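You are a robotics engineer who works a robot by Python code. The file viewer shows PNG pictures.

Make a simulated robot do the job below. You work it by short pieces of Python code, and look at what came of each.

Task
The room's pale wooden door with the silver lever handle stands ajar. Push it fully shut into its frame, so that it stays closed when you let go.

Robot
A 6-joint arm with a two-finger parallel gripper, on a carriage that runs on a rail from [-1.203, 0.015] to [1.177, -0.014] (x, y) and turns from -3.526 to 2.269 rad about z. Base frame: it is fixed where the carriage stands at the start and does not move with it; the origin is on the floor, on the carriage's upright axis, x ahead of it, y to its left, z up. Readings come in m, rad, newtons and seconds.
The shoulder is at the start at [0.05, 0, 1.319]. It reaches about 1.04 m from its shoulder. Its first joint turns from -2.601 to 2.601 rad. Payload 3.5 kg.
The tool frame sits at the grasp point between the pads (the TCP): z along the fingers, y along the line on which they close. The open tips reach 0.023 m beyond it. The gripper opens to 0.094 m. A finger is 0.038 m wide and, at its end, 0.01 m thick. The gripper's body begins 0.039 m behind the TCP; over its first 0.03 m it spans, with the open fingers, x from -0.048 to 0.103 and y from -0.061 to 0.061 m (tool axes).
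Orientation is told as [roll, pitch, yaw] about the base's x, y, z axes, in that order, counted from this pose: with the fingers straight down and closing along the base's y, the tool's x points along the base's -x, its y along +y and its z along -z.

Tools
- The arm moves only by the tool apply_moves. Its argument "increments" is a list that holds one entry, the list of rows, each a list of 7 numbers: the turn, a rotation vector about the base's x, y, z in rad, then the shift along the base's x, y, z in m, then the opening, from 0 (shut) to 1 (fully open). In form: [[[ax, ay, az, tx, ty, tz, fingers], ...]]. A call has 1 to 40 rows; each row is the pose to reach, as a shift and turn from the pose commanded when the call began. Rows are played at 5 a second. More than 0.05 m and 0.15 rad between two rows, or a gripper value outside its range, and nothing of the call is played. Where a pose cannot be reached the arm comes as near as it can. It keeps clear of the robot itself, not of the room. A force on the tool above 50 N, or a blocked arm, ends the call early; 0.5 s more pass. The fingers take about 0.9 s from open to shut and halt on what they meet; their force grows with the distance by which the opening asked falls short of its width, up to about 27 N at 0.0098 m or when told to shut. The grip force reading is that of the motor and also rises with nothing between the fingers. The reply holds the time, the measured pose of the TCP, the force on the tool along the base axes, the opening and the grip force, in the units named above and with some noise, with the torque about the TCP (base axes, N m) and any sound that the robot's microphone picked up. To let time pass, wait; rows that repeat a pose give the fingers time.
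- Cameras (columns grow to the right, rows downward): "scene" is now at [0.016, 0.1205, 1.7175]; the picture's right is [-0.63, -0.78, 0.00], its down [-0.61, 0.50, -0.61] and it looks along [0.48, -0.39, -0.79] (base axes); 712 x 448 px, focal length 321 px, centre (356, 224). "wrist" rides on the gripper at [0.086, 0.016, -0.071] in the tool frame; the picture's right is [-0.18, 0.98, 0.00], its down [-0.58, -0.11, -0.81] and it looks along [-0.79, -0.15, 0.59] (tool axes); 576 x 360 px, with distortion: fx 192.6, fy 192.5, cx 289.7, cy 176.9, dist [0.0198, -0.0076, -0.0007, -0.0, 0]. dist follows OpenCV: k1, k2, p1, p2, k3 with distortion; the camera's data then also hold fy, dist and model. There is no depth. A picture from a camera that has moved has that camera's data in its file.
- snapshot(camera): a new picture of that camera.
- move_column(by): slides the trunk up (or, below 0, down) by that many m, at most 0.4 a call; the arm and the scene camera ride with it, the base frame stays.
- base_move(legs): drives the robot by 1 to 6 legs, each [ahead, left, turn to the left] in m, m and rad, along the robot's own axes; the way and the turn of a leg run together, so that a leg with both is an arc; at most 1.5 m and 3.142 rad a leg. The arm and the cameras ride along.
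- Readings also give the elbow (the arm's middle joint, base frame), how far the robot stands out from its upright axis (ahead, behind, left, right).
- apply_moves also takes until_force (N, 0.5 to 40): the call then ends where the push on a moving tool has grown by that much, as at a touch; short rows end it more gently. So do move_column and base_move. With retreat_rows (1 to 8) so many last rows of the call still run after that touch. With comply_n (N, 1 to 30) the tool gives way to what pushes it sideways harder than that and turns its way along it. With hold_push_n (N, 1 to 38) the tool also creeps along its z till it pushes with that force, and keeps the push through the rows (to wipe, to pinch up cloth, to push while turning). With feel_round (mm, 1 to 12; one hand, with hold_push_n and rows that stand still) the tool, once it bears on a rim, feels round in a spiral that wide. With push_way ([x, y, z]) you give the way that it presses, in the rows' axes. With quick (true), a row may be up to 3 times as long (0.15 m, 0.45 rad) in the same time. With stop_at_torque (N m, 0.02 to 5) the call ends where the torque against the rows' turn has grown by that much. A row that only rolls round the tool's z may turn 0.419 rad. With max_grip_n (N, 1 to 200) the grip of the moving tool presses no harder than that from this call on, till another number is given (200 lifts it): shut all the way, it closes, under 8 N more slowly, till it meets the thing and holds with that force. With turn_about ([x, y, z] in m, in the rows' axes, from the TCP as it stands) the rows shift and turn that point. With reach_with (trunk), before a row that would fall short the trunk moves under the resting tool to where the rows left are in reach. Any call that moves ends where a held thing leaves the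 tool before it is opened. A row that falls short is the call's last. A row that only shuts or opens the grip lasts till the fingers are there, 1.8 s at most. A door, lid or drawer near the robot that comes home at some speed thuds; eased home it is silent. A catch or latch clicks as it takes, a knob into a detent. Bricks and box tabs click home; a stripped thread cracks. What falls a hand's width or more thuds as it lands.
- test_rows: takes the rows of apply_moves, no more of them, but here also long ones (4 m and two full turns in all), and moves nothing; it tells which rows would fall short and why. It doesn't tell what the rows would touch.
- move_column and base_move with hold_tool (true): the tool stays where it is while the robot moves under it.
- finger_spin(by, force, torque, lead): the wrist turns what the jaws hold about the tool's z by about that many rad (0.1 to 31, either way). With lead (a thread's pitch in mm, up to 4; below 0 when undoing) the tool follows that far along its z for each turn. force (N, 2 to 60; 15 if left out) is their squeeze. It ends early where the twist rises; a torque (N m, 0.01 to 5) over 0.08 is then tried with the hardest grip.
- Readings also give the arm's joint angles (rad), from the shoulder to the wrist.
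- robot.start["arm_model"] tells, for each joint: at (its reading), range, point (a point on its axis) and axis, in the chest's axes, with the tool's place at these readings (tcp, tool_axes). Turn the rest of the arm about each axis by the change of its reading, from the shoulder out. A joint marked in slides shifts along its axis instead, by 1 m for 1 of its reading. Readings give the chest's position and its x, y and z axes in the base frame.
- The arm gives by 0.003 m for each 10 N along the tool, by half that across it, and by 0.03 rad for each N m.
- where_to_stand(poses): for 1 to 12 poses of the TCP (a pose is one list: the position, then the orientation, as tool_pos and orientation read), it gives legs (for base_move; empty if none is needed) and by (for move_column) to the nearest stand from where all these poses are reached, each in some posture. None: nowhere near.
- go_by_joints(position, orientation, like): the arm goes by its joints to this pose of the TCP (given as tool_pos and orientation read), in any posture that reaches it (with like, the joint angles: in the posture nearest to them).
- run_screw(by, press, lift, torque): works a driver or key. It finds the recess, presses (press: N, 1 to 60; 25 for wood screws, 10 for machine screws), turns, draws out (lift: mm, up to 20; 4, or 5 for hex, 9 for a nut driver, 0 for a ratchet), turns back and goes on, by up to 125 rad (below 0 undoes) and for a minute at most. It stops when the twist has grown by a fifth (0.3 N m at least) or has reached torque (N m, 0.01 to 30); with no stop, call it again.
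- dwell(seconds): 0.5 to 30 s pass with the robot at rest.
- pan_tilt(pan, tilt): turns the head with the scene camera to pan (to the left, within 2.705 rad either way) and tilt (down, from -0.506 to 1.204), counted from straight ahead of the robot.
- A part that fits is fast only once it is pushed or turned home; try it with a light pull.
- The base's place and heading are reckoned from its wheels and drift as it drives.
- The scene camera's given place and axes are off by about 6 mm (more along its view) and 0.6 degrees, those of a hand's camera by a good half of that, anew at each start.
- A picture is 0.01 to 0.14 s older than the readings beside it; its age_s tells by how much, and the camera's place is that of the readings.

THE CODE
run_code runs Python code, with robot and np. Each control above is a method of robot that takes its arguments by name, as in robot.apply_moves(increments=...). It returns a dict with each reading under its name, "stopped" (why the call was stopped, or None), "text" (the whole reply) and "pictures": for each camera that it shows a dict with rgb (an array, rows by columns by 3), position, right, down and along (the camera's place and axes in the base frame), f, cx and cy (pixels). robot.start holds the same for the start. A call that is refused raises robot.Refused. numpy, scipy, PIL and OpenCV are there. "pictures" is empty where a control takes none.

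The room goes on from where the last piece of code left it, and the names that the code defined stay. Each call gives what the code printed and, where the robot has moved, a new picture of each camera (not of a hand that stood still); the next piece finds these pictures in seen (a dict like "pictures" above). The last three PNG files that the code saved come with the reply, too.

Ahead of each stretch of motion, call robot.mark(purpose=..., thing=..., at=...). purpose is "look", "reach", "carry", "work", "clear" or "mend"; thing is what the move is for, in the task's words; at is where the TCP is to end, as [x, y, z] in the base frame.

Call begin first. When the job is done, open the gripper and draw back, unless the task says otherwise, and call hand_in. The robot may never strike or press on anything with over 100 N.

Request:
begin()

```text
The code runs in /workdir/runs/start0.
time_s: 0.0
tool_pos: [0.1529, -0.5647, 1.1454]
orientation: [0.001, -0.001, 0.0]
contact_force: [-1.0, -0.4, -0.1]
torque: [-0.02, 0.0, 0.0]
grip_width: 0.0939
grasp_force: 0.1
joint angles: [1.391, 0.0, 0.094, 0.079, 0.0, -1.571, -1.391]
elbow: [0.1358, -0.4658, 1.3191]
trunk travel left (down, up): [-0.844, 0.126]
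robot x, y, heading: [0.0026, 0.0, -0.0]
stands out: [1.388, 1.415, 0.233, 0.625]
chest position: [-0.0002, 0.0014, 1.3187]
chest axes: [[1.0, 0.0, 0.0], [0.0, 1.0, 0.0], [0.0, 0.0, 1.0]]
head pan, tilt: [-0.682, 0.909]
at 0 s; pictures: scene, wrist
```

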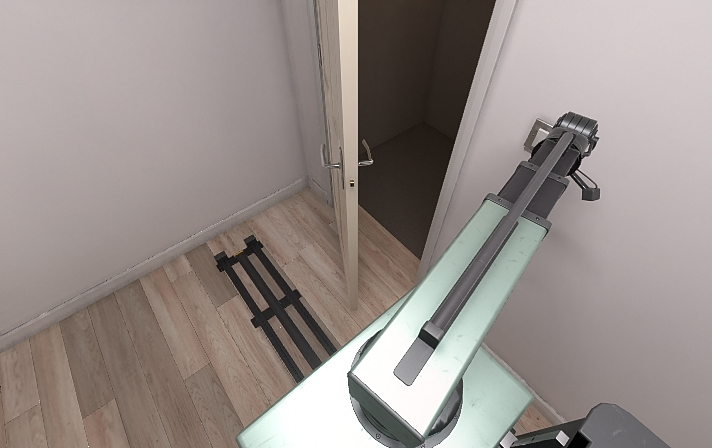

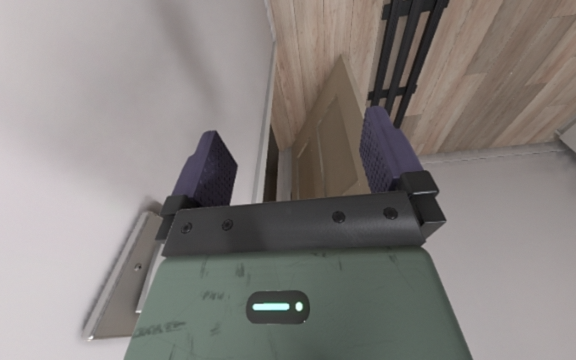

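```python
import cv2, json
from PIL import Image
s=robot.start
for k,v in s.items():
    if k!='pictures': print(k, v)
for k,p in s['pictures'].items():
    print(k,{a:b for a,b in p.items() if a!='rgb'})
p=s['pictures']['scene']
Image.fromarray(p['rgb']).resize((1780,1120),Image.LANCZOS).save('scene0.png')
Image.fromarray(s['pictures']['wrist']['rgb']).resize((1728,1080),Image.LANCZOS).save('wrist0.png')
```

```text
stopped None
text time_s: 0.0
tool_pos: [0.1529, -0.5647, 1.1454]
orientation: [0.001, -0.001, 0.0]
contact_force: [-1.0, -0.4, -0.1]
torque: [-0.02, 0.0, 0.0]
grip_width: 0.0939
grasp_force: 0.1
joint angles: [1.391, 0.0, 0.094, 0.079, 0.0, -1.571, -1.391]
elbow: [0.1358, -0.4658, 1.3191]
trunk travel left (down, up): [-0.844, 0.126]
robot x, y, heading: [0.0026, 0.0, -0.0]
stands out: [1.388, 1.415, 0.233, 0.625]
chest position: [-0.0002, 0.0014, 1.3187]
chest axes: [[1.0, 0.0, 0.0], [0.0, 1.0, 0.0], [0.0, 0.0, 1.0]]
head pan, tilt: [-0.682, 0.909]
time_s 0.0
tool_pos [0.1529, -0.5647, 1.1454]
orientation [0.001, -0.001, 0.0]
contact_force [-1.0, -0.4, -0.1]
torque [-0.02, 0.0, 0.0]
grip_width 0.0939
grasp_force 0.1
joint angles [1.391, 0.0, 0.094, 0.079, 0.0, -1.571, -1.391]
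elbow [0.1358, -0.4658, 1.3191]
trunk travel left (down, up) [-0.844, 0.126]
robot x, y, heading [0.0026, 0.0, -0.0]
stands out [1.388, 1.415, 0.233, 0.625]
chest position [-0.0002, 0.0014, 1.3187]
chest axes [[1.0, 0.0, 0.0], [0.0, 1.0, 0.0], [0.0, 0.0, 1.0]]
head pan, tilt [-0.682, 0.909]
arm_model {'at': [1.3912, 0.0, 0.09372, 0.07906, 0.00017, -1.56992, -1.39138], 'range': [[-2.56563, 2.56563], [0.0, 0.0], [0.0, 0.24435], [0.0, 0.24435], [-2.86234, 2.86234], [-2.00713, 2.00713], [-3.00197, 3.00197]], 'point': [[0.05, 0.0, -0.11], [0.05, 0.0, 0.0], [0.1168, -0.3677, 0.0], [0.1345, -0.4652, 0.0], [0.1345, -0.4652, 0.0], [0.1523, -0.5636, 0.0], [0.1524, -0.5636, -0.065]], 'axis': [[0.0, 0.0, -1.0], [0.0, 0.0, 0.0], [0.1787, -0.9839, 0.0], [0.1787, -0.9839, 0.0], [0.1787, -0.9839, 0.0], [-0.9839, -0.1787, -0.0001], [0.0002, -0.0008, -1.0]], 'slides': [False, False, True, True, False, False, False], 'tcp': [0.1524, -0.5637, -0.172], 'tool_axes': [[-1.0, -0.0003, -0.0002], [-0.0003, 1.0, -0.0008], [0.0002, -0.0008, -1.0]]}
scene {'position': array([0.016 , 0.1205, 1.7175]), 'right': array([-0.6306, -0.7761,  0.    ]), 'down': array([-0.6128,  0.498 , -0.6136]), 'along': array([ 0.4762, -0.387 , -0.7896]), 'f': 320.6, 'cx': 356.0, 'cy': 224.0, 'age_s': 0.09}
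wrist {'position': array([ 0.0679, -0.5472,  1.2193]), 'right': array([ 1.835e-01,  9.831e-01, -5.000e-04]), 'down': array([ 0.5799, -0.1078,  0.8075]), 'along': array([ 0.7937, -0.1484, -0.5899]), 'f': 192.6, 'cx': 289.7, 'cy': 176.9, 'fy': 192.5, 'dist': array([ 0.0198, -0.0076, -0.0007, -0.    ,  0.    ]), 'model': 'radial', 'age_s': 0.108}
at 0 s; pictures: scene0.png, wrist0.png
```

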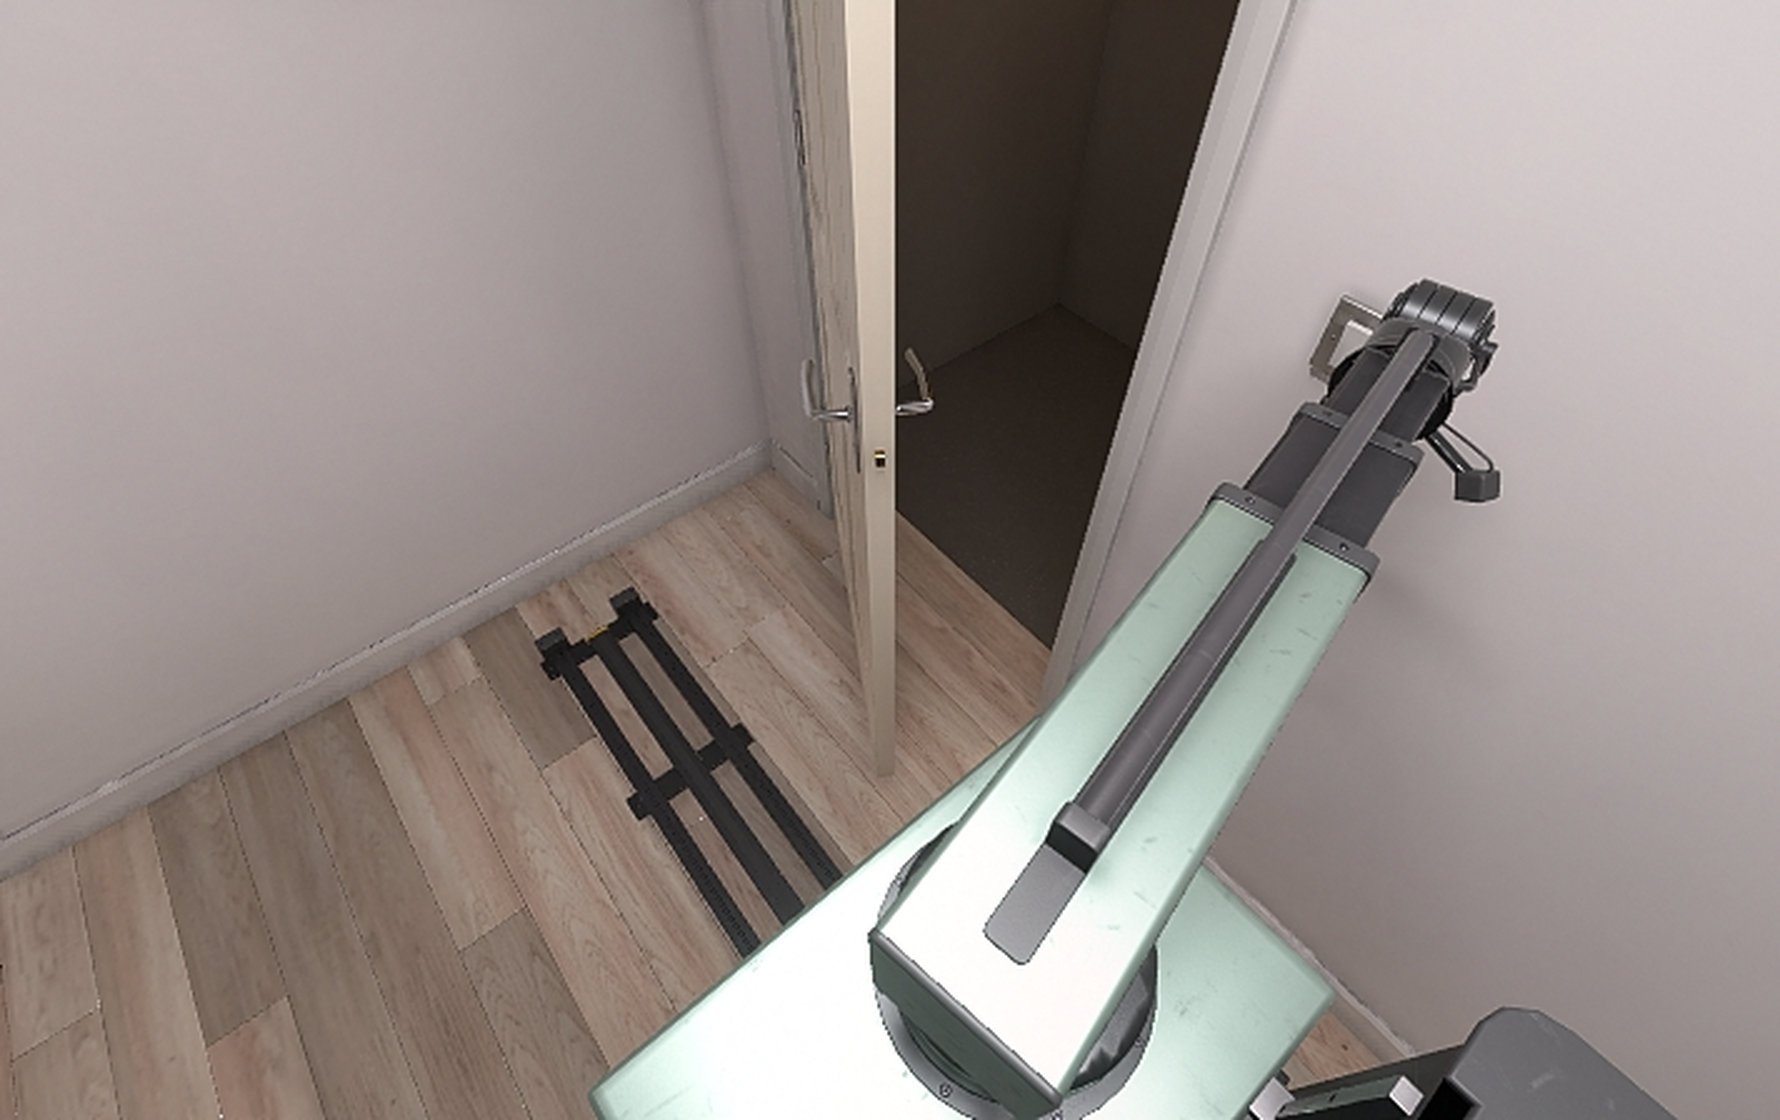

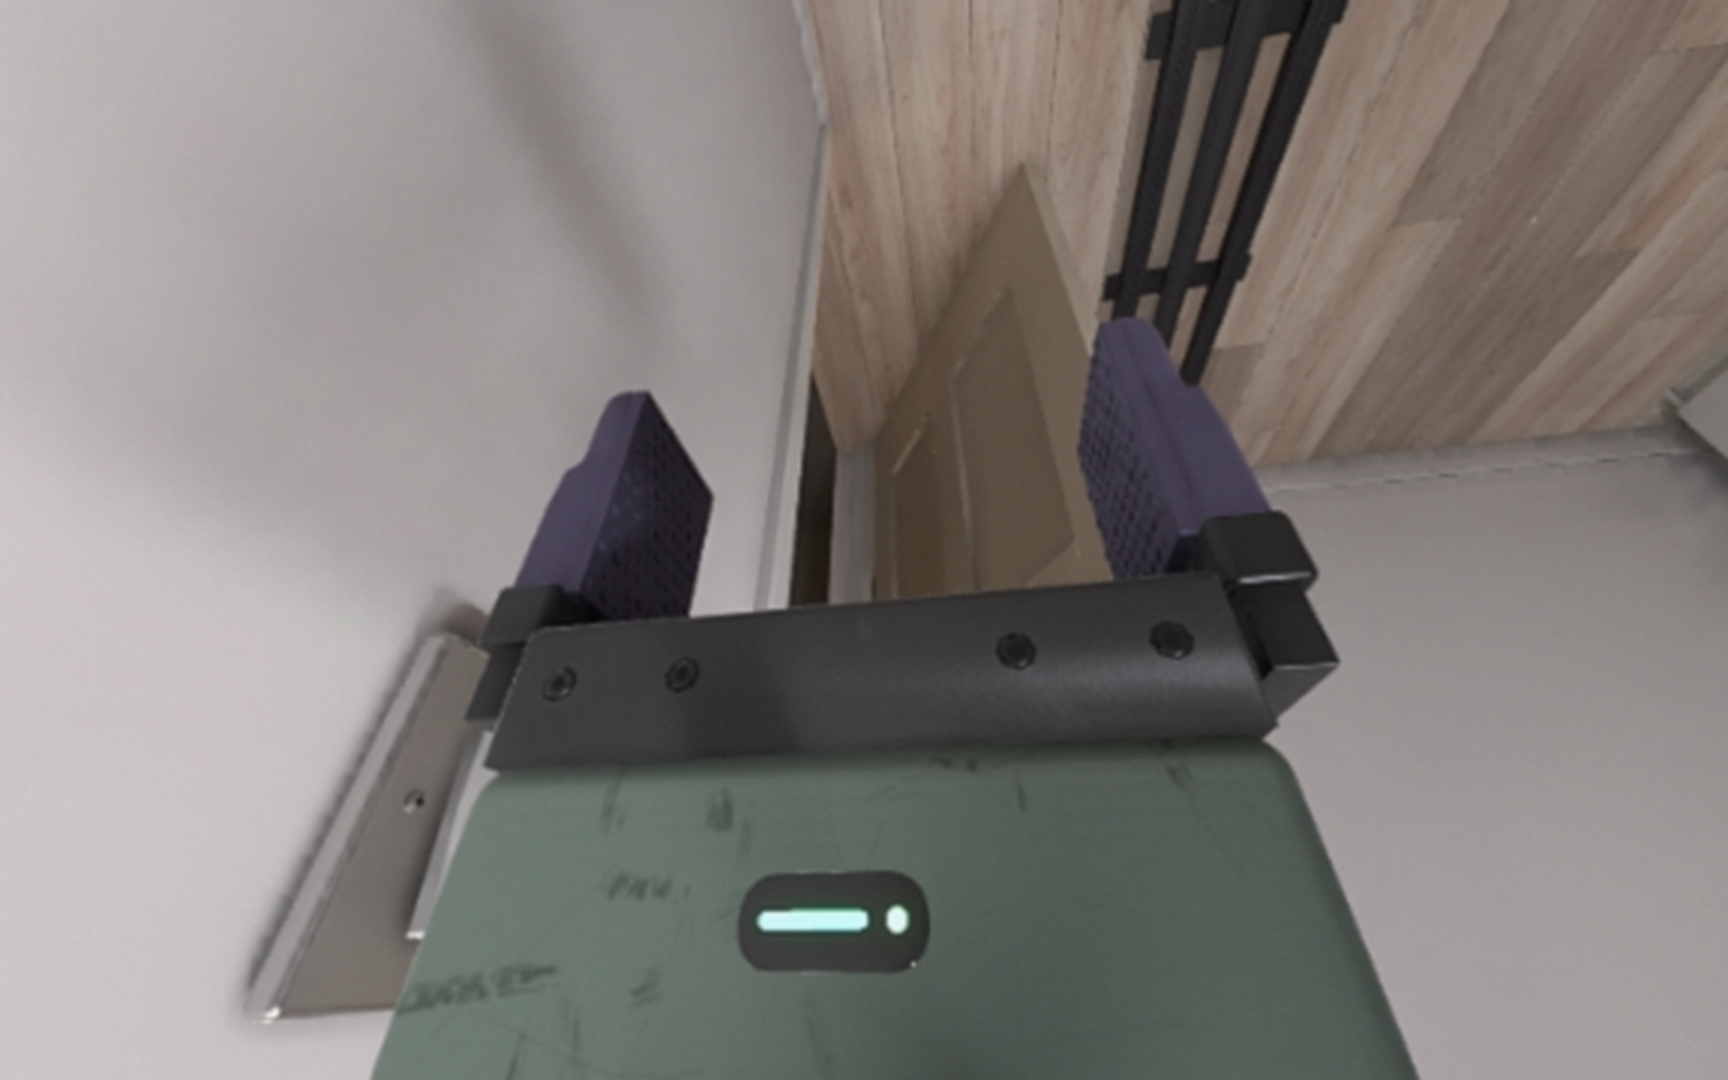

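```python
def ray(p,u,v):
    if 'dist' in p:
        K=np.array([[p['f'],0,p['cx']],[0,p['fy'],p['cy']],[0,0,1.]])
        x,y=cv2.undistortPoints(np.array([[[u,v]]],float),K,np.array(p['dist'],float))[0,0]
    else:
        x=(u-p['cx'])/p['f']; y=(v-p['cy'])/p['f']
    d=x*np.array(p['right'])+y*np.array(p['down'])+np.array(p['along'])
    return np.array(p['position']),d/np.linalg.norm(d)
def onz(p,u,v,z=0):
    o,d=ray(p,u,v); return o+d*(z-o[2])/d[2]
def proj(p,X):
    X=np.array(X,float)-p['position']
    c=np.array([X@p['right'],X@p['down'],X@p['along']])
    if 'dist' in p:
        K=np.array([[p['f'],0,p['cx']],[0,p['fy'],p['cy']],[0,0,1.]])
        return cv2.projectPoints(c[None],np.zeros(3),np.zeros(3),K,np.array(p['dist'],float))[0].ravel()
    return np.array([p['cx']+p['f']*c[0]/c[2],p['cy']+p['f']*c[1]/c[2]])
S0=s['pictures']['scene'];W0=s['pictures']['wrist']
for n,(u,v) in dict(freeR=(893,775),freeL=(876,777),hinge=(835,520),thr1=(897,512),thr2=(1052,650),wall1=(1210,868),wall2=(1400,1056),corner=(772,470),wallB=(0,882),wallB2=(400,668),rail1=(551,650),rail2=(627,610)).items():
    print(n,onz(S0,u/2.5,v/2.5).round(3))
for n,(u,v) in dict(free=(1024,163),hinge=(876,440),jamb=(830,125),thr=(838,452),thr2=(812,370),wall=(808,0)).items():
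    print('W',n,onz(W0,u/3,v/3).round(3))
def crop(p,box,sc,name):
    im=Image.fromarray(p['rgb']).crop(box); im.resize((im.width*sc,im.height*sc),Image.BICUBIC).save(name)
crop(S0,(290,110,450,330),6,'c1.png')
crop(S0,(270,0,530,200),6,'c2.png')
```

```text
freeR [ 0.573 -0.341  0.   ]
freeL [ 0.593 -0.308  0.   ]
hinge [ 1.261 -0.691  0.   ]
thr1 [ 1.174 -0.846  0.   ]
thr2 [ 0.576 -0.856  0.   ]
wall1 [-0.003 -0.726  0.   ]
wall2 [-0.431 -0.721  0.   ]
corner [ 1.536 -0.663  0.   ]
wallB [1.558 1.239 0.   ]
wallB2 [1.55  0.425 0.   ]
rail1 [1.365 0.115 0.   ]
rail2 [ 1.354 -0.09   0.   ]
W free [ 0.596 -0.347 -0.   ]
W hinge [ 1.267 -0.751  0.   ]
W jamb [ 0.468 -0.695  0.   ]
W thr [ 1.296 -0.872  0.   ]
W thr2 [ 0.988 -0.87   0.   ]
W wall [ 0.297 -0.689  0.   ]
at 0 s; pictures: c1.png, c2.png
```

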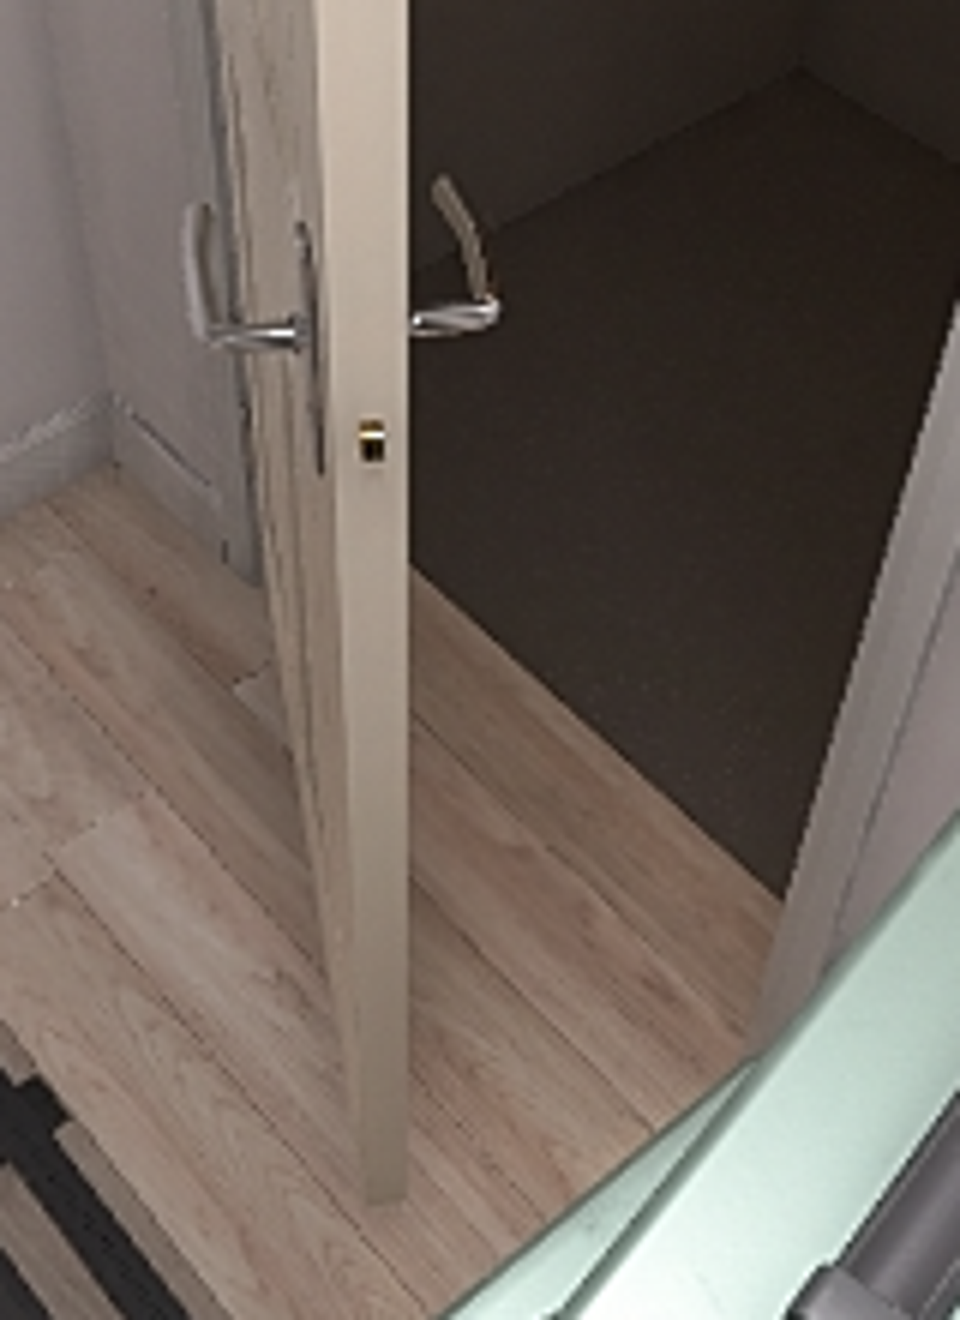

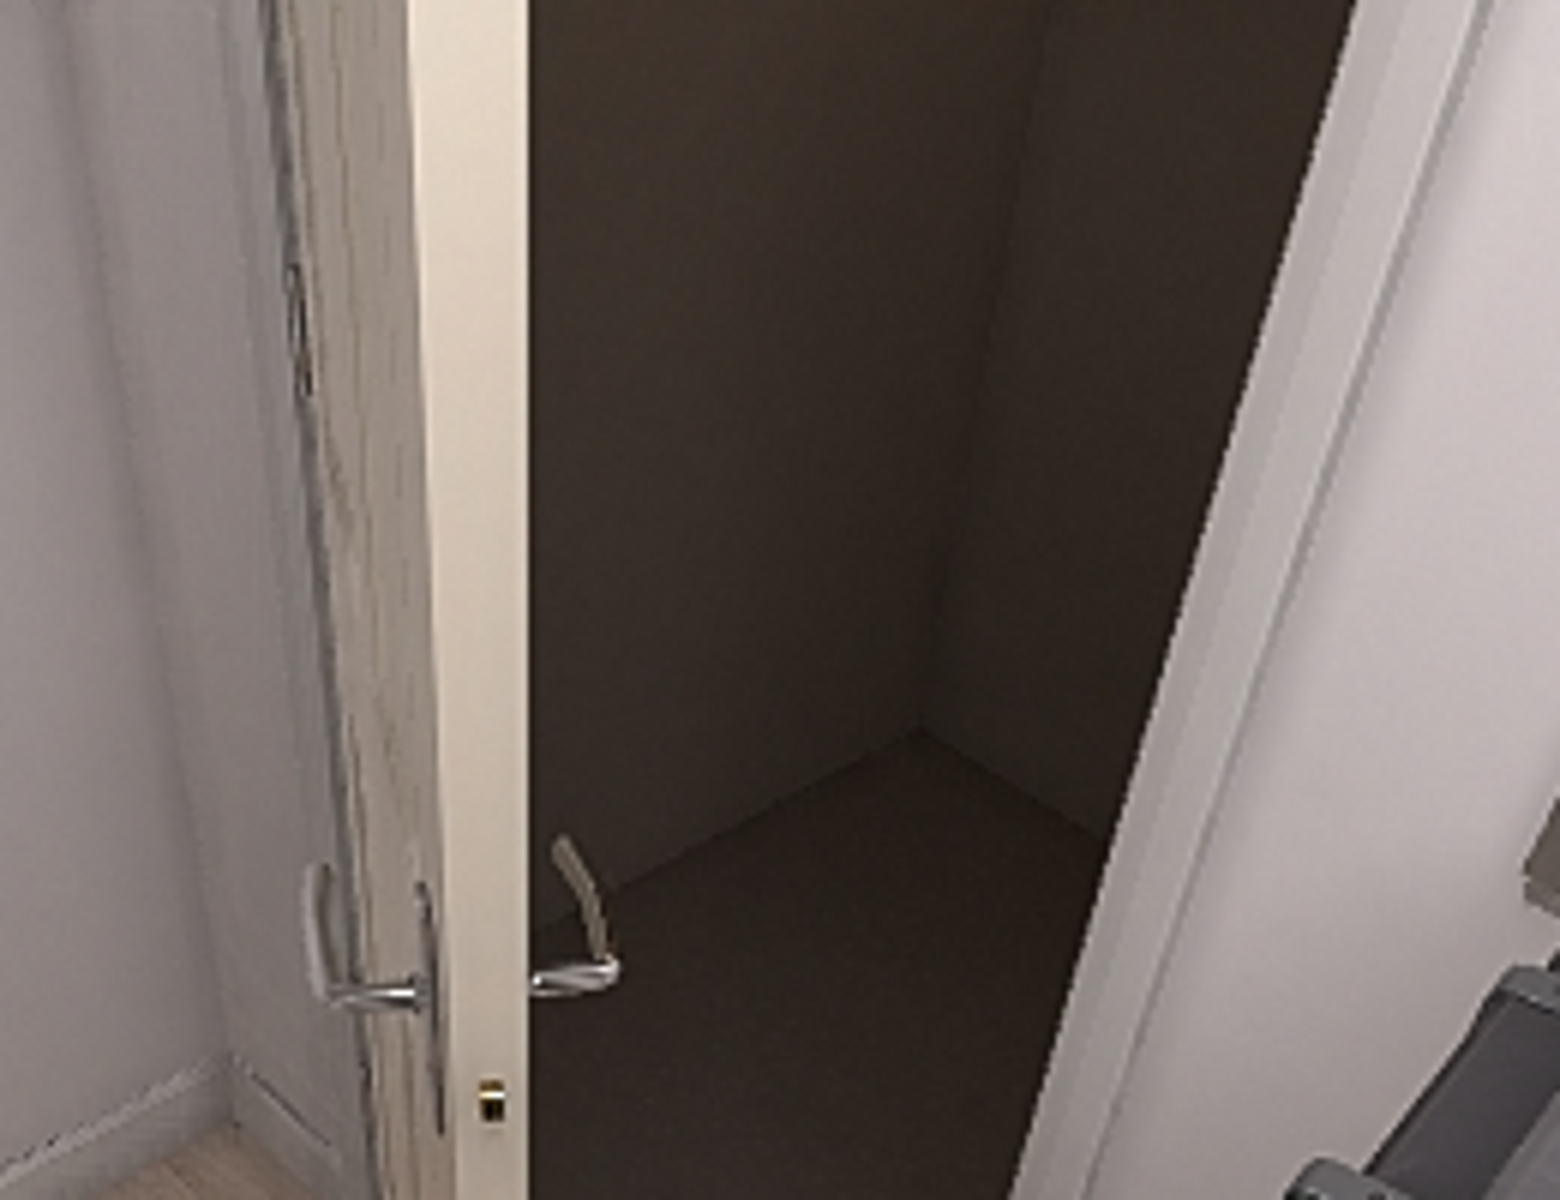

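```python
from scipy.spatial.transform import Rotation as Rot
def on_vert(p,u,v,xy):
    o,d=ray(p,u,v); t=((np.array(xy)-o[:2])@d[:2])/(d[:2]@d[:2]); return o+t*d
print('latch',on_vert(S0,290+372/6,110+440/6,(0.58,-0.323)))
H=np.array([1.275,-0.70]); E=np.array([0.592,-0.308]); Wd=np.linalg.norm(E-H); u_=(E-H)/Wd; n_=np.array([u_[1],-u_[0]])
print(Wd,np.degrees(np.arctan2(u_[1],-u_[0])),n_)
for n,(u,v) in dict(leverElbow=(290+208/6,110+338/6),leverTip=(290+203/6,110+208/6),root=(290+298/6,110+333/6)).items():
    print(n,onz(S0,u,v,1.0).round(3))
def overlay(p,lines,name,sc=3):
    im=cv2.resize(p['rgb'],None,fx=sc,fy=sc,interpolation=cv2.INTER_CUBIC).copy()
    for a,b,c in lines:
        pts=[]
        for t in np.linspace(0,1,40):
            X=np.array(a)*(1-t)+np.array(b)*t
            v=X-p['position']
            if v@p['along']/np.linalg.norm(v)>0.45: pts.append((proj(p,X))*sc)
        if len(pts)>1: cv2.polylines(im,[np.round(pts).astype(np.int32)],False,c,1,cv2.LINE_AA)
    Image.fromarray(im).save(name)
E2=E-0.04*n_; H2=H-0.04*n_; C=H+np.array([-Wd,0])
L=[([*E,0],[*E,2],(255,0,0)),([*E2,0],[*E2,2],(255,0,0)),([*H,0],[*H,2],(0,255,0)),([*H2,0],[*H2,2],(0,255,255)),([*E,0.01],[*H,0.01],(255,0,0)),([*E2,0.01],[*H2,0.01],(255,0,0)),([*C,0],[*C,2],(0,0,255)),([-0.5,-0.70,0],[1.55,-0.70,0],(0,0,255))]
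overlay(S0,L,'o1.png',sc=2);overlay(W0,L,'o2.png')
```

```text
latch [ 0.58062543 -0.32220232  1.00215105]
0.787497936505233 29.85317371077755 [0.49777908 0.86730386]
leverElbow [ 0.701 -0.303  1.   ]
leverTip [ 0.794 -0.366  1.   ]
root [ 0.673 -0.344  1.   ]
at 0 s; pictures: o1.png, o2.png
```

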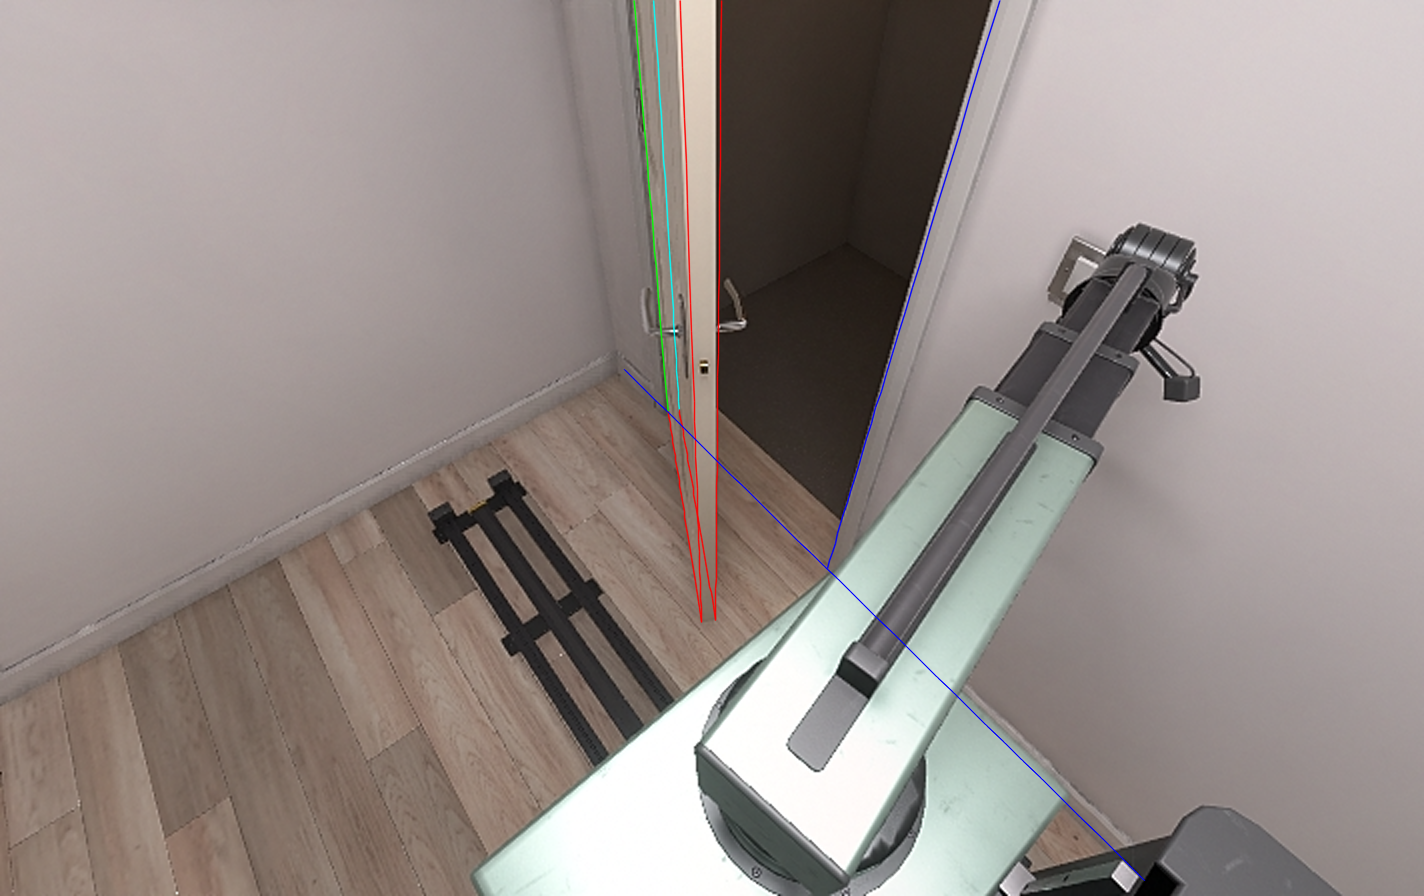

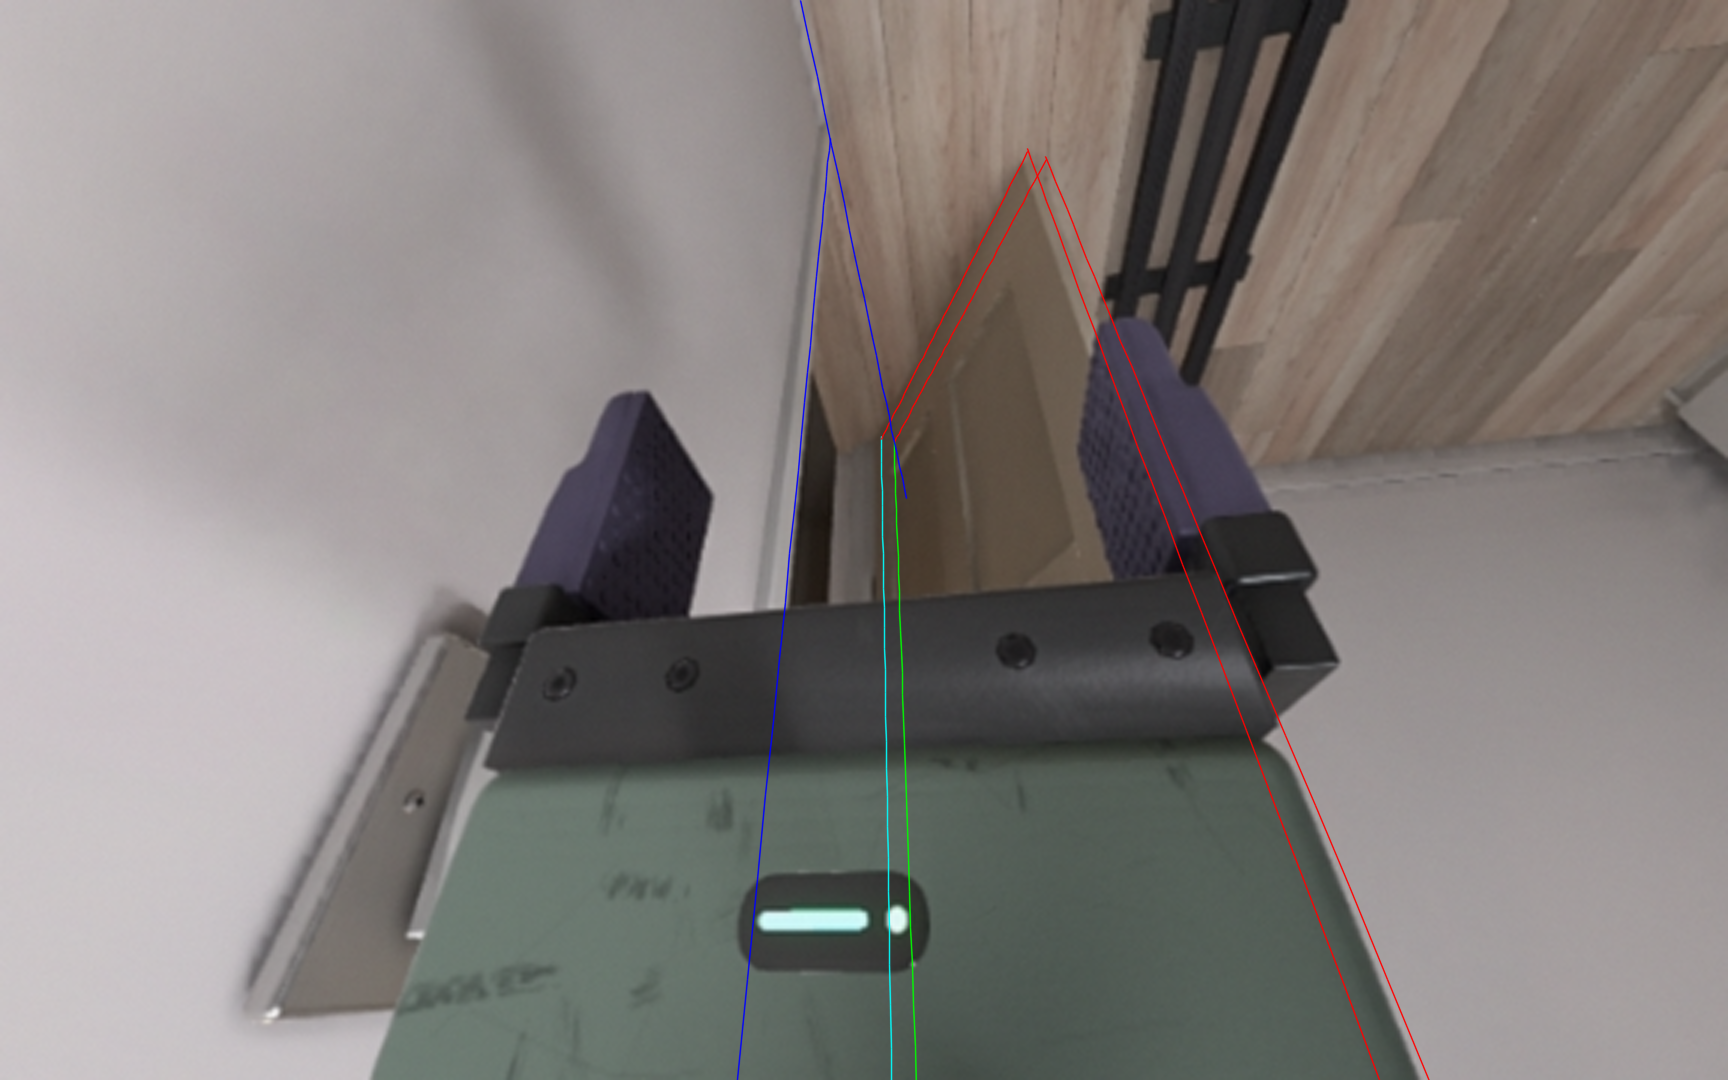

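```python
from scipy.optimize import least_squares
from scipy.interpolate import PchipInterpolator
am=s['arm_model']; chest=np.array(s['chest position'])
def fk(q):
    R=np.eye(3); t=np.zeros(3)
    for i in range(7):
        d=q[i]-am['at'][i]; ax=np.array(am['axis'][i]); pt=np.array(am['point'][i])
        if np.linalg.norm(ax)==0: continue
        ax=ax/np.linalg.norm(ax)
        if am['slides'][i]: Ri=np.eye(3); ti=ax*d
        else: Ri=Rot.from_rotvec(ax*d).as_matrix(); ti=pt-Ri@pt
        t=R@ti+t; R=R@Ri
    return R@np.array(am['tcp'])+t+chest, R@np.array(am['tool_axes']).T
H=np.array([1.28,-0.712]); E=np.array([0.60,-0.312]); Wd=np.linalg.norm(E-H); th0=np.arctan2((E-H)[1],-(E-H)[0])
def du(th): return np.array([-np.cos(th),np.sin(th)])
def dn(th): return np.array([np.sin(th),np.cos(th)])
def Rtool(az):
    z=np.array([np.cos(az),np.sin(az),0]); x=np.array([0,0,1.]); return np.c_[x,np.cross(z,x),z]
Z=chest[2]; RP=Wd-0.08
az0=np.radians(-106)
tip=H+RP*du(th0)+0.045*dn(th0)
Rg=Rtool(az0); Pg=np.r_[tip,Z]-0.023*Rg[:,2]
def full(v): return np.array([v[0],0,v[1]/2,v[1]/2,v[2],v[3],v[4]])
def ik(P,R,v0):
    f=lambda v:np.r_[fk(full(v))[0]-P,Rot.from_matrix(fk(full(v))[1]@R.T).as_rotvec()]
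    r=least_squares(f,v0); return r.x,np.abs(r.fun).max()
vg,e=ik(Pg,Rg,[0.2,0.3,-1.5,-1.5,-1.5]); print(Pg,vg,e,Wd,np.degrees(th0))
q0=am['at']; v0=np.array([q0[0],q0[2]+q0[3],q0[4],q0[5],q0[6]])
def sm(x): x=np.clip(x,0,1); return x*x*(3-2*x)
def vpath(t):
    q1=v0[0]+(vg[0]-v0[0])*sm(t/0.78)
    ex=PchipInterpolator([0,0.04,0.3,0.5,0.96,1],[v0[1],v0[1]-0.006,0.075,0.085,vg[1]-0.005,vg[1]])(t)
    a=sm((t-0.25)/0.75)
    return np.array([q1,float(ex),v0[2]+(vg[2]-v0[2])*a,v0[3]+(vg[3]-v0[3])*sm(t),v0[4]+(vg[4]-v0[4])*sm(t)])
def door_dist(X,th):
    r=X[:2]-H; a=r@du(th); b=r@dn(th)
    return np.hypot(max(a-Wd,0,-a),max(b,0,-0.04-b))
N=30
P0,R0=fk(q0); rows=[]; Pp,Rp=P0,R0
for i in range(1,N+1):
    v=vpath(i/N); P,R=fk(full(v)); g=float(1-sm(i/14))
    rows.append([*Rot.from_matrix(R@R0.T).as_rotvec(),*(P-P0),g])
    w=0.012+0.047*g
    pts=[[x,y,0.023] for x in(-.02,.02) for y in(-w,w)]+[[x,y,z] for x in(-.05,.12) for y in(-.065,.065) for z in(-.039,-.11)]
    dmin=min(door_dist(P+R@np.array(p),th0) for p in pts); dw=door_dist(P-0.172*R[:,2],th0)
    print(i,v.round(2),P.round(3),round(np.linalg.norm(P-Pp),3),round(Rot.from_matrix(R@Rp.T).magnitude(),3),'clear',round(dmin,3),round(dw,3)); Pp,Rp=P,R
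print(robot.test_rows(increments=[[list(map(float,r)) for r in rows]])['text'])
```

```text
[ 0.6981103  -0.29166555  1.3187    ] [ 0.18165388  0.30733976 -1.57068052 -1.66841098 -1.57074114] 2.726054160628877e-06 0.7889233169326408 30.465544919459877
1 [ 1.38  0.17  0.   -1.57 -1.39] [ 0.155 -0.557  1.147] 0.006 0.007 clear 0.402 0.474
2 [ 1.37  0.16  0.   -1.57 -1.39] [ 0.164 -0.547  1.147] 0.013 0.02 clear 0.392 0.462
3 [ 1.34  0.15  0.   -1.57 -1.4 ] [ 0.177 -0.531  1.147] 0.021 0.032 clear 0.375 0.443
4 [ 1.3   0.13  0.   -1.57 -1.4 ] [ 0.194 -0.511  1.147] 0.026 0.043 clear 0.356 0.42
5 [ 1.25  0.12  0.   -1.58 -1.4 ] [ 0.213 -0.487  1.147] 0.03 0.053 clear 0.335 0.393
6 [ 1.19  0.1   0.   -1.58 -1.41] [ 0.234 -0.463  1.147] 0.032 0.061 clear 0.314 0.365
7 [ 1.13  0.09  0.   -1.58 -1.42] [ 0.256 -0.438  1.147] 0.034 0.068 clear 0.293 0.336
8 [ 1.06  0.08 -0.   -1.59 -1.42] [ 0.28  -0.415  1.147] 0.033 0.074 clear 0.255 0.306
9 [ 0.99  0.08 -0.02 -1.59 -1.43] [ 0.305 -0.395  1.147] 0.031 0.081 clear 0.217 0.275
10 [ 0.92  0.08 -0.05 -1.6  -1.44] [ 0.329 -0.378  1.147] 0.029 0.089 clear 0.18 0.243
11 [ 0.84  0.08 -0.1  -1.6  -1.45] [ 0.351 -0.361  1.148] 0.028 0.097 clear 0.145 0.212
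12 [ 0.76  0.08 -0.16 -1.6  -1.45] [ 0.372 -0.345  1.149] 0.026 0.105 clear 0.114 0.185
13 [ 0.69  0.08 -0.24 -1.61 -1.46] [ 0.391 -0.329  1.152] 0.025 0.111 clear 0.092 0.164
14 [ 0.61  0.08 -0.32 -1.61 -1.47] [ 0.408 -0.315  1.155] 0.023 0.116 clear 0.084 0.152
15 [ 0.54  0.08 -0.41 -1.62 -1.48] [ 0.425 -0.301  1.161] 0.022 0.12 clear 0.082 0.148
16 [ 0.47  0.09 -0.5  -1.62 -1.49] [ 0.442 -0.289  1.168] 0.022 0.122 clear 0.081 0.146
17 [ 0.4   0.1  -0.6  -1.63 -1.5 ] [ 0.462 -0.281  1.177] 0.024 0.122 clear 0.076 0.148
18 [ 0.35  0.11 -0.71 -1.63 -1.51] [ 0.485 -0.274  1.188] 0.026 0.121 clear 0.051 0.155
19 [ 0.29  0.13 -0.81 -1.64 -1.52] [ 0.51  -0.268  1.201] 0.028 0.118 clear 0.029 0.166
20 [ 0.25  0.15 -0.92 -1.64 -1.52] [ 0.536 -0.264  1.214] 0.03 0.113 clear 0.007 0.178
21 [ 0.22  0.17 -1.02 -1.65 -1.53] [ 0.562 -0.261  1.229] 0.03 0.108 clear 0.011 0.191
22 [ 0.19  0.19 -1.12 -1.65 -1.54] [ 0.586 -0.261  1.243] 0.029 0.101 clear 0.022 0.202
23 [ 0.18  0.21 -1.21 -1.65 -1.55] [ 0.609 -0.265  1.258] 0.027 0.093 clear 0.021 0.209
24 [ 0.18  0.23 -1.3  -1.66 -1.55] [ 0.628 -0.272  1.272] 0.025 0.086 clear 0.019 0.212
25 [ 0.18  0.25 -1.37 -1.66 -1.56] [ 0.646 -0.279  1.285] 0.023 0.077 clear 0.023 0.216
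26 [ 0.18  0.27 -1.44 -1.66 -1.56] [ 0.663 -0.284  1.296] 0.021 0.067 clear 0.029 0.221
27 [ 0.18  0.29 -1.49 -1.67 -1.57] [ 0.677 -0.287  1.306] 0.017 0.055 clear 0.034 0.226
28 [ 0.18  0.3  -1.54 -1.67 -1.57] [ 0.688 -0.29   1.313] 0.013 0.041 clear 0.038 0.23
29 [ 0.18  0.3  -1.56 -1.67 -1.57] [ 0.694 -0.291  1.317] 0.008 0.026 clear 0.041 0.232
30 [ 0.18  0.31 -1.57 -1.67 -1.57] [ 0.698 -0.292  1.319] 0.004 0.009 clear 0.042 0.234
every row is in reach
at 0 s; pictures: scene, wrist
```

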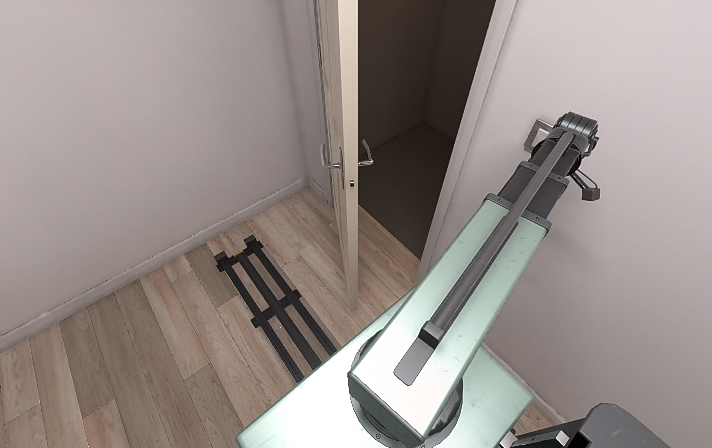

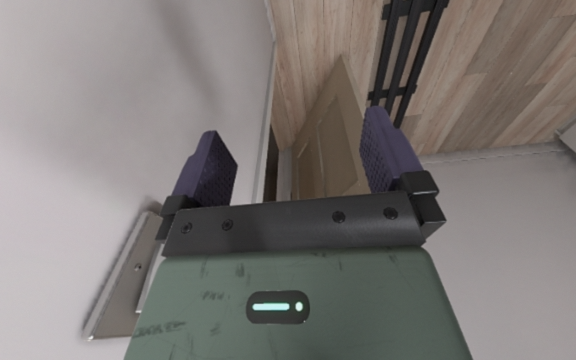

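```python
tip=H+RP*du(th0)+0.06*dn(th0)
Pg=np.r_[tip,Z]-0.023*Rg[:,2]
vg,e=ik(Pg,Rg,vg)
def vpath(t):
    q1=v0[0]+(vg[0]-v0[0])*sm(t/0.76)
    ex=PchipInterpolator([0,0.04,0.3,0.56,0.96,1],[v0[1],v0[1]-0.006,0.075,0.075,vg[1]-0.007,vg[1]])(t)
    a=sm((t-0.22)/0.78)
    return np.array([q1,float(ex),v0[2]+(vg[2]-v0[2])*a,v0[3]+(vg[3]-v0[3])*sm(t),v0[4]+(vg[4]-v0[4])*sm(t)])
rows=[]; Pp,Rp=P0,R0
for i in range(1,N+1):
    v=vpath(i/N); P,R=fk(full(v)); g=float(1-sm(i/14))
    rows.append([*Rot.from_matrix(R@R0.T).as_rotvec(),*(P-P0),g])
    w=0.012+0.047*g
    pts=[[x,y,0.023] for x in(-.02,.02) for y in(-w,w)]+[[x,y,z] for x in np.linspace(-.05,.12,5) for y in np.linspace(-.065,.065,5) for z in(-.039,-.075,-.11)]
    dmin=min(door_dist(P+R@np.array(p),th0) for p in pts); dw=door_dist(P-0.172*R[:,2],th0)
    print(i,v.round(2),P.round(3),round(np.linalg.norm(P-Pp),3),round(Rot.from_matrix(R@Rp.T).magnitude(),3),'clear',round(dmin,3),round(dw,3)); Pp,Rp=P,R
rows=[list(map(float,r)) for r in rows]
print(robot.test_rows(increments=[rows])['text'])
```

```text
1 [ 1.38  0.17  0.   -1.57 -1.39] [ 0.155 -0.557  1.147] 0.006 0.007 clear 0.402 0.474
2 [ 1.36  0.16  0.   -1.57 -1.39] [ 0.165 -0.547  1.147] 0.014 0.022 clear 0.391 0.461
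3 [ 1.33  0.15  0.   -1.57 -1.4 ] [ 0.179 -0.53   1.147] 0.022 0.034 clear 0.374 0.441
4 [ 1.29  0.13  0.   -1.58 -1.4 ] [ 0.197 -0.51   1.147] 0.027 0.046 clear 0.353 0.416
5 [ 1.24  0.12  0.   -1.58 -1.4 ] [ 0.217 -0.486  1.147] 0.032 0.056 clear 0.331 0.388
6 [ 1.18  0.1   0.   -1.58 -1.41] [ 0.24  -0.46   1.147] 0.034 0.065 clear 0.307 0.358
7 [ 1.11  0.09 -0.   -1.59 -1.42] [ 0.263 -0.434  1.147] 0.035 0.072 clear 0.278 0.328
8 [ 1.04  0.08 -0.02 -1.59 -1.42] [ 0.287 -0.41   1.147] 0.033 0.08 clear 0.244 0.296
9 [ 0.97  0.08 -0.05 -1.6  -1.43] [ 0.31  -0.391  1.147] 0.031 0.088 clear 0.206 0.264
10 [ 0.89  0.08 -0.09 -1.6  -1.44] [ 0.334 -0.373  1.147] 0.029 0.096 clear 0.168 0.232
11 [ 0.81  0.08 -0.15 -1.61 -1.45] [ 0.355 -0.355  1.149] 0.028 0.104 clear 0.134 0.202
12 [ 0.73  0.08 -0.21 -1.61 -1.45] [ 0.375 -0.337  1.151] 0.027 0.111 clear 0.107 0.178
13 [ 0.65  0.08 -0.29 -1.62 -1.46] [ 0.393 -0.319  1.154] 0.025 0.116 clear 0.093 0.163
14 [ 0.57  0.08 -0.37 -1.62 -1.47] [ 0.408 -0.303  1.159] 0.024 0.119 clear 0.092 0.158
15 [ 0.5   0.08 -0.46 -1.63 -1.48] [ 0.423 -0.287  1.165] 0.022 0.121 clear 0.095 0.159
16 [ 0.42  0.08 -0.56 -1.63 -1.49] [ 0.435 -0.272  1.173] 0.021 0.121 clear 0.096 0.166
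17 [ 0.36  0.08 -0.65 -1.64 -1.5 ] [ 0.446 -0.26   1.183] 0.02 0.12 clear 0.092 0.18
18 [ 0.3   0.08 -0.76 -1.65 -1.51] [ 0.461 -0.25   1.194] 0.021 0.117 clear 0.08 0.193
19 [ 0.25  0.09 -0.86 -1.65 -1.52] [ 0.481 -0.244  1.206] 0.024 0.113 clear 0.063 0.204
20 [ 0.21  0.11 -0.96 -1.66 -1.52] [ 0.505 -0.24   1.22 ] 0.027 0.107 clear 0.046 0.212
21 [ 0.18  0.13 -1.05 -1.66 -1.53] [ 0.531 -0.239  1.234] 0.03 0.101 clear 0.033 0.218
22 [ 0.17  0.16 -1.15 -1.67 -1.54] [ 0.557 -0.242  1.248] 0.03 0.094 clear 0.043 0.221
23 [ 0.16  0.18 -1.23 -1.67 -1.55] [ 0.583 -0.249  1.262] 0.03 0.087 clear 0.035 0.221
24 [ 0.16  0.21 -1.31 -1.68 -1.55] [ 0.608 -0.257  1.275] 0.03 0.08 clear 0.028 0.221
25 [ 0.16  0.24 -1.39 -1.68 -1.56] [ 0.633 -0.264  1.287] 0.028 0.072 clear 0.03 0.225
26 [ 0.16  0.26 -1.45 -1.68 -1.56] [ 0.656 -0.269  1.298] 0.026 0.062 clear 0.038 0.231
27 [ 0.16  0.28 -1.5  -1.68 -1.57] [ 0.676 -0.273  1.307] 0.022 0.051 clear 0.045 0.238
28 [ 0.16  0.3  -1.54 -1.69 -1.57] [ 0.691 -0.276  1.313] 0.017 0.038 clear 0.051 0.243
29 [ 0.16  0.31 -1.56 -1.69 -1.57] [ 0.7   -0.278  1.317] 0.011 0.024 clear 0.055 0.247
30 [ 0.16  0.31 -1.57 -1.69 -1.57] [ 0.706 -0.279  1.319] 0.006 0.008 clear 0.057 0.249
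every row is in reach
at 0 s; pictures: scene, wrist
```

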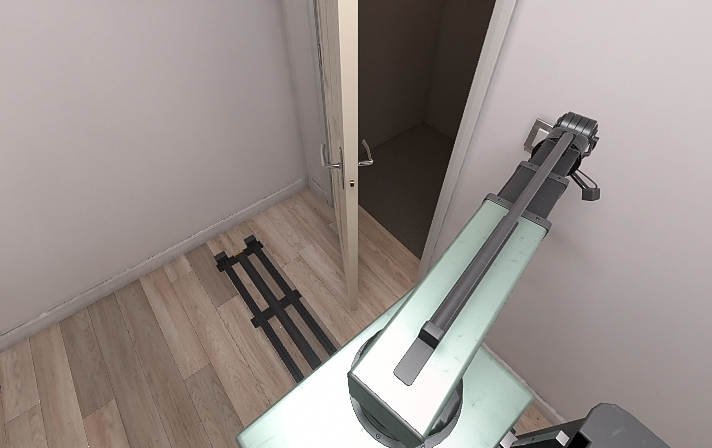

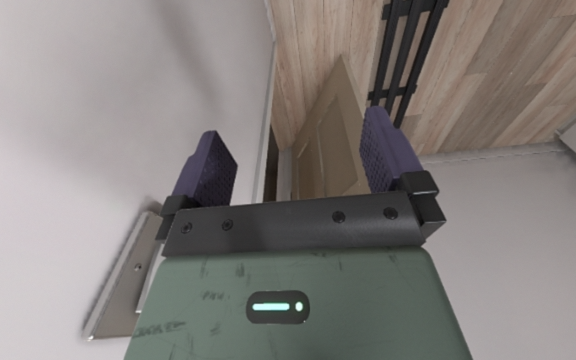

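```python
rows=[]; Pp,Rp=P0,R0; cl=[];st=[]
for i in range(1,N+1):
    t=i/N; v=vpath(t); v[0]-=0.028*sm((t-0.4)/0.38)*(1-sm((t-0.78)/0.22))
    P,R=fk(full(v)); g=float(1-sm(i/14))
    rows.append(list(map(float,[*Rot.from_matrix(R@R0.T).as_rotvec(),*(P-P0),g])))
    w=0.012+0.047*g
    pts=[[x,y,0.023] for x in(-.02,.02) for y in(-w,w)]+[[x,y,z] for x in np.linspace(-.05,.12,5) for y in np.linspace(-.065,.065,5) for z in(-.039,-.075,-.11)]
    cl.append(min(door_dist(P+R@np.array(p),th0) for p in pts)); st.append((np.linalg.norm(P-Pp),Rot.from_matrix(R@Rp.T).magnitude())); Pp,Rp=P,R
print(min(cl),np.max(st,0))
assert min(cl)>0.038
robot.mark(purpose='reach',thing='pale wooden door',at=[float(x) for x in Pg])
r=robot.apply_moves(increments=[rows]); print(r['text'])
Pc,Rc=Pg.copy(),Rg.copy()
```

```text
0.04377708236711066 [0.03502148 0.12300998]
time_s: 6.3
tool_pos: [0.7049, -0.28, 1.3188]
orientation: [-0.097, 1.568, 1.193]
contact_force: [0.8, 0.7, -0.6]
torque: [-0.01, -0.01, 0.02]
grip_width: 0.0001
grasp_force: 20.8
joint angles: [0.161, 0.0, 0.162, 0.15, -1.569, -1.691, -1.571]
elbow: [0.6575, -0.0982, 1.3173]
joints allow a turn about the tool's z of: [4.538, -1.396]
trunk travel left (down, up): [-0.844, 0.126]
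robot x, y, heading: [0.0026, 0.0, -0.0]
stands out: [1.388, 1.415, 0.233, 0.304]
chest position: [-0.0001, 0.0013, 1.3188]
chest axes: [[1.0, 0.0, -0.0001], [0.0, 1.0, 0.0], [0.0001, 0.0, 1.0]]
head pan, tilt: [-0.682, 0.909]
at 6 s; pictures: scene, wrist
```

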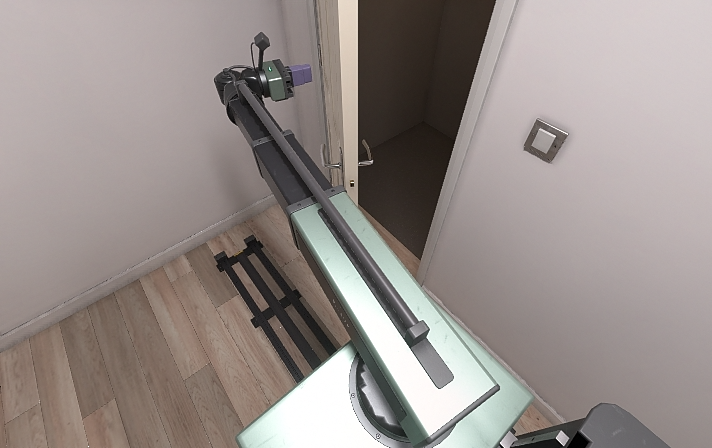

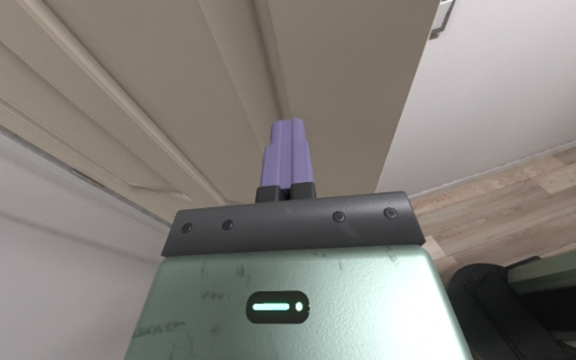

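```python
S1=seen['scene'];W1=seen['wrist']
Image.fromarray(W1['rgb']).resize((1728,1080),Image.LANCZOS).save('w1.png')
def inter2(a,b):
    (o1,d1),(o2,d2)=a,b
    t=np.linalg.solve(np.c_[d1[:2],-d2[:2]],o2[:2]-o1[:2]); return o1[:2]+t[0]*d1[:2]
for uv in [(439,2),(407,98),(377,188)]:
    print('edge',inter2(ray(W1,*uv),ray(S1,341,75)).round(4))
def on_door(p,u,v,th):
    o,d=ray(p,u,v); t=((H-o[:2])@dn(th))/(d[:2]@dn(th)); X=o+t*d; return round(Wd-(X[:2]-H)@du(th),3),round(X[2],3)
for uv in [(439,2),(407,98),(377,188),(269,2),(291,112),(255,2),(198,2)]:
    print(uv,on_door(W1,*uv,th0))
print('jamb foot',onz(S1,416,284),onz(S1,423,288))
crop(S1,(380,200,500,320),8,'c1.png')
```

```text
edge [ 0.6062 -0.3141]
edge [ 0.6062 -0.3141]
edge [ 0.6064 -0.3142]
(439, 2) (np.float64(0.006), np.float64(1.362))
(407, 98) (np.float64(0.006), np.float64(1.306))
(377, 188) (np.float64(0.006), np.float64(1.178))
(269, 2) (np.float64(0.1), np.float64(1.374))
(291, 112) (np.float64(0.101), np.float64(1.294))
(255, 2) (np.float64(0.109), np.float64(1.375))
(198, 2) (np.float64(0.149), np.float64(1.38))
jamb foot [ 0.47825841 -0.71312197  0.        ] [ 0.43405531 -0.72633582  0.        ]
at 6 s; pictures: w1.png, c1.png
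```

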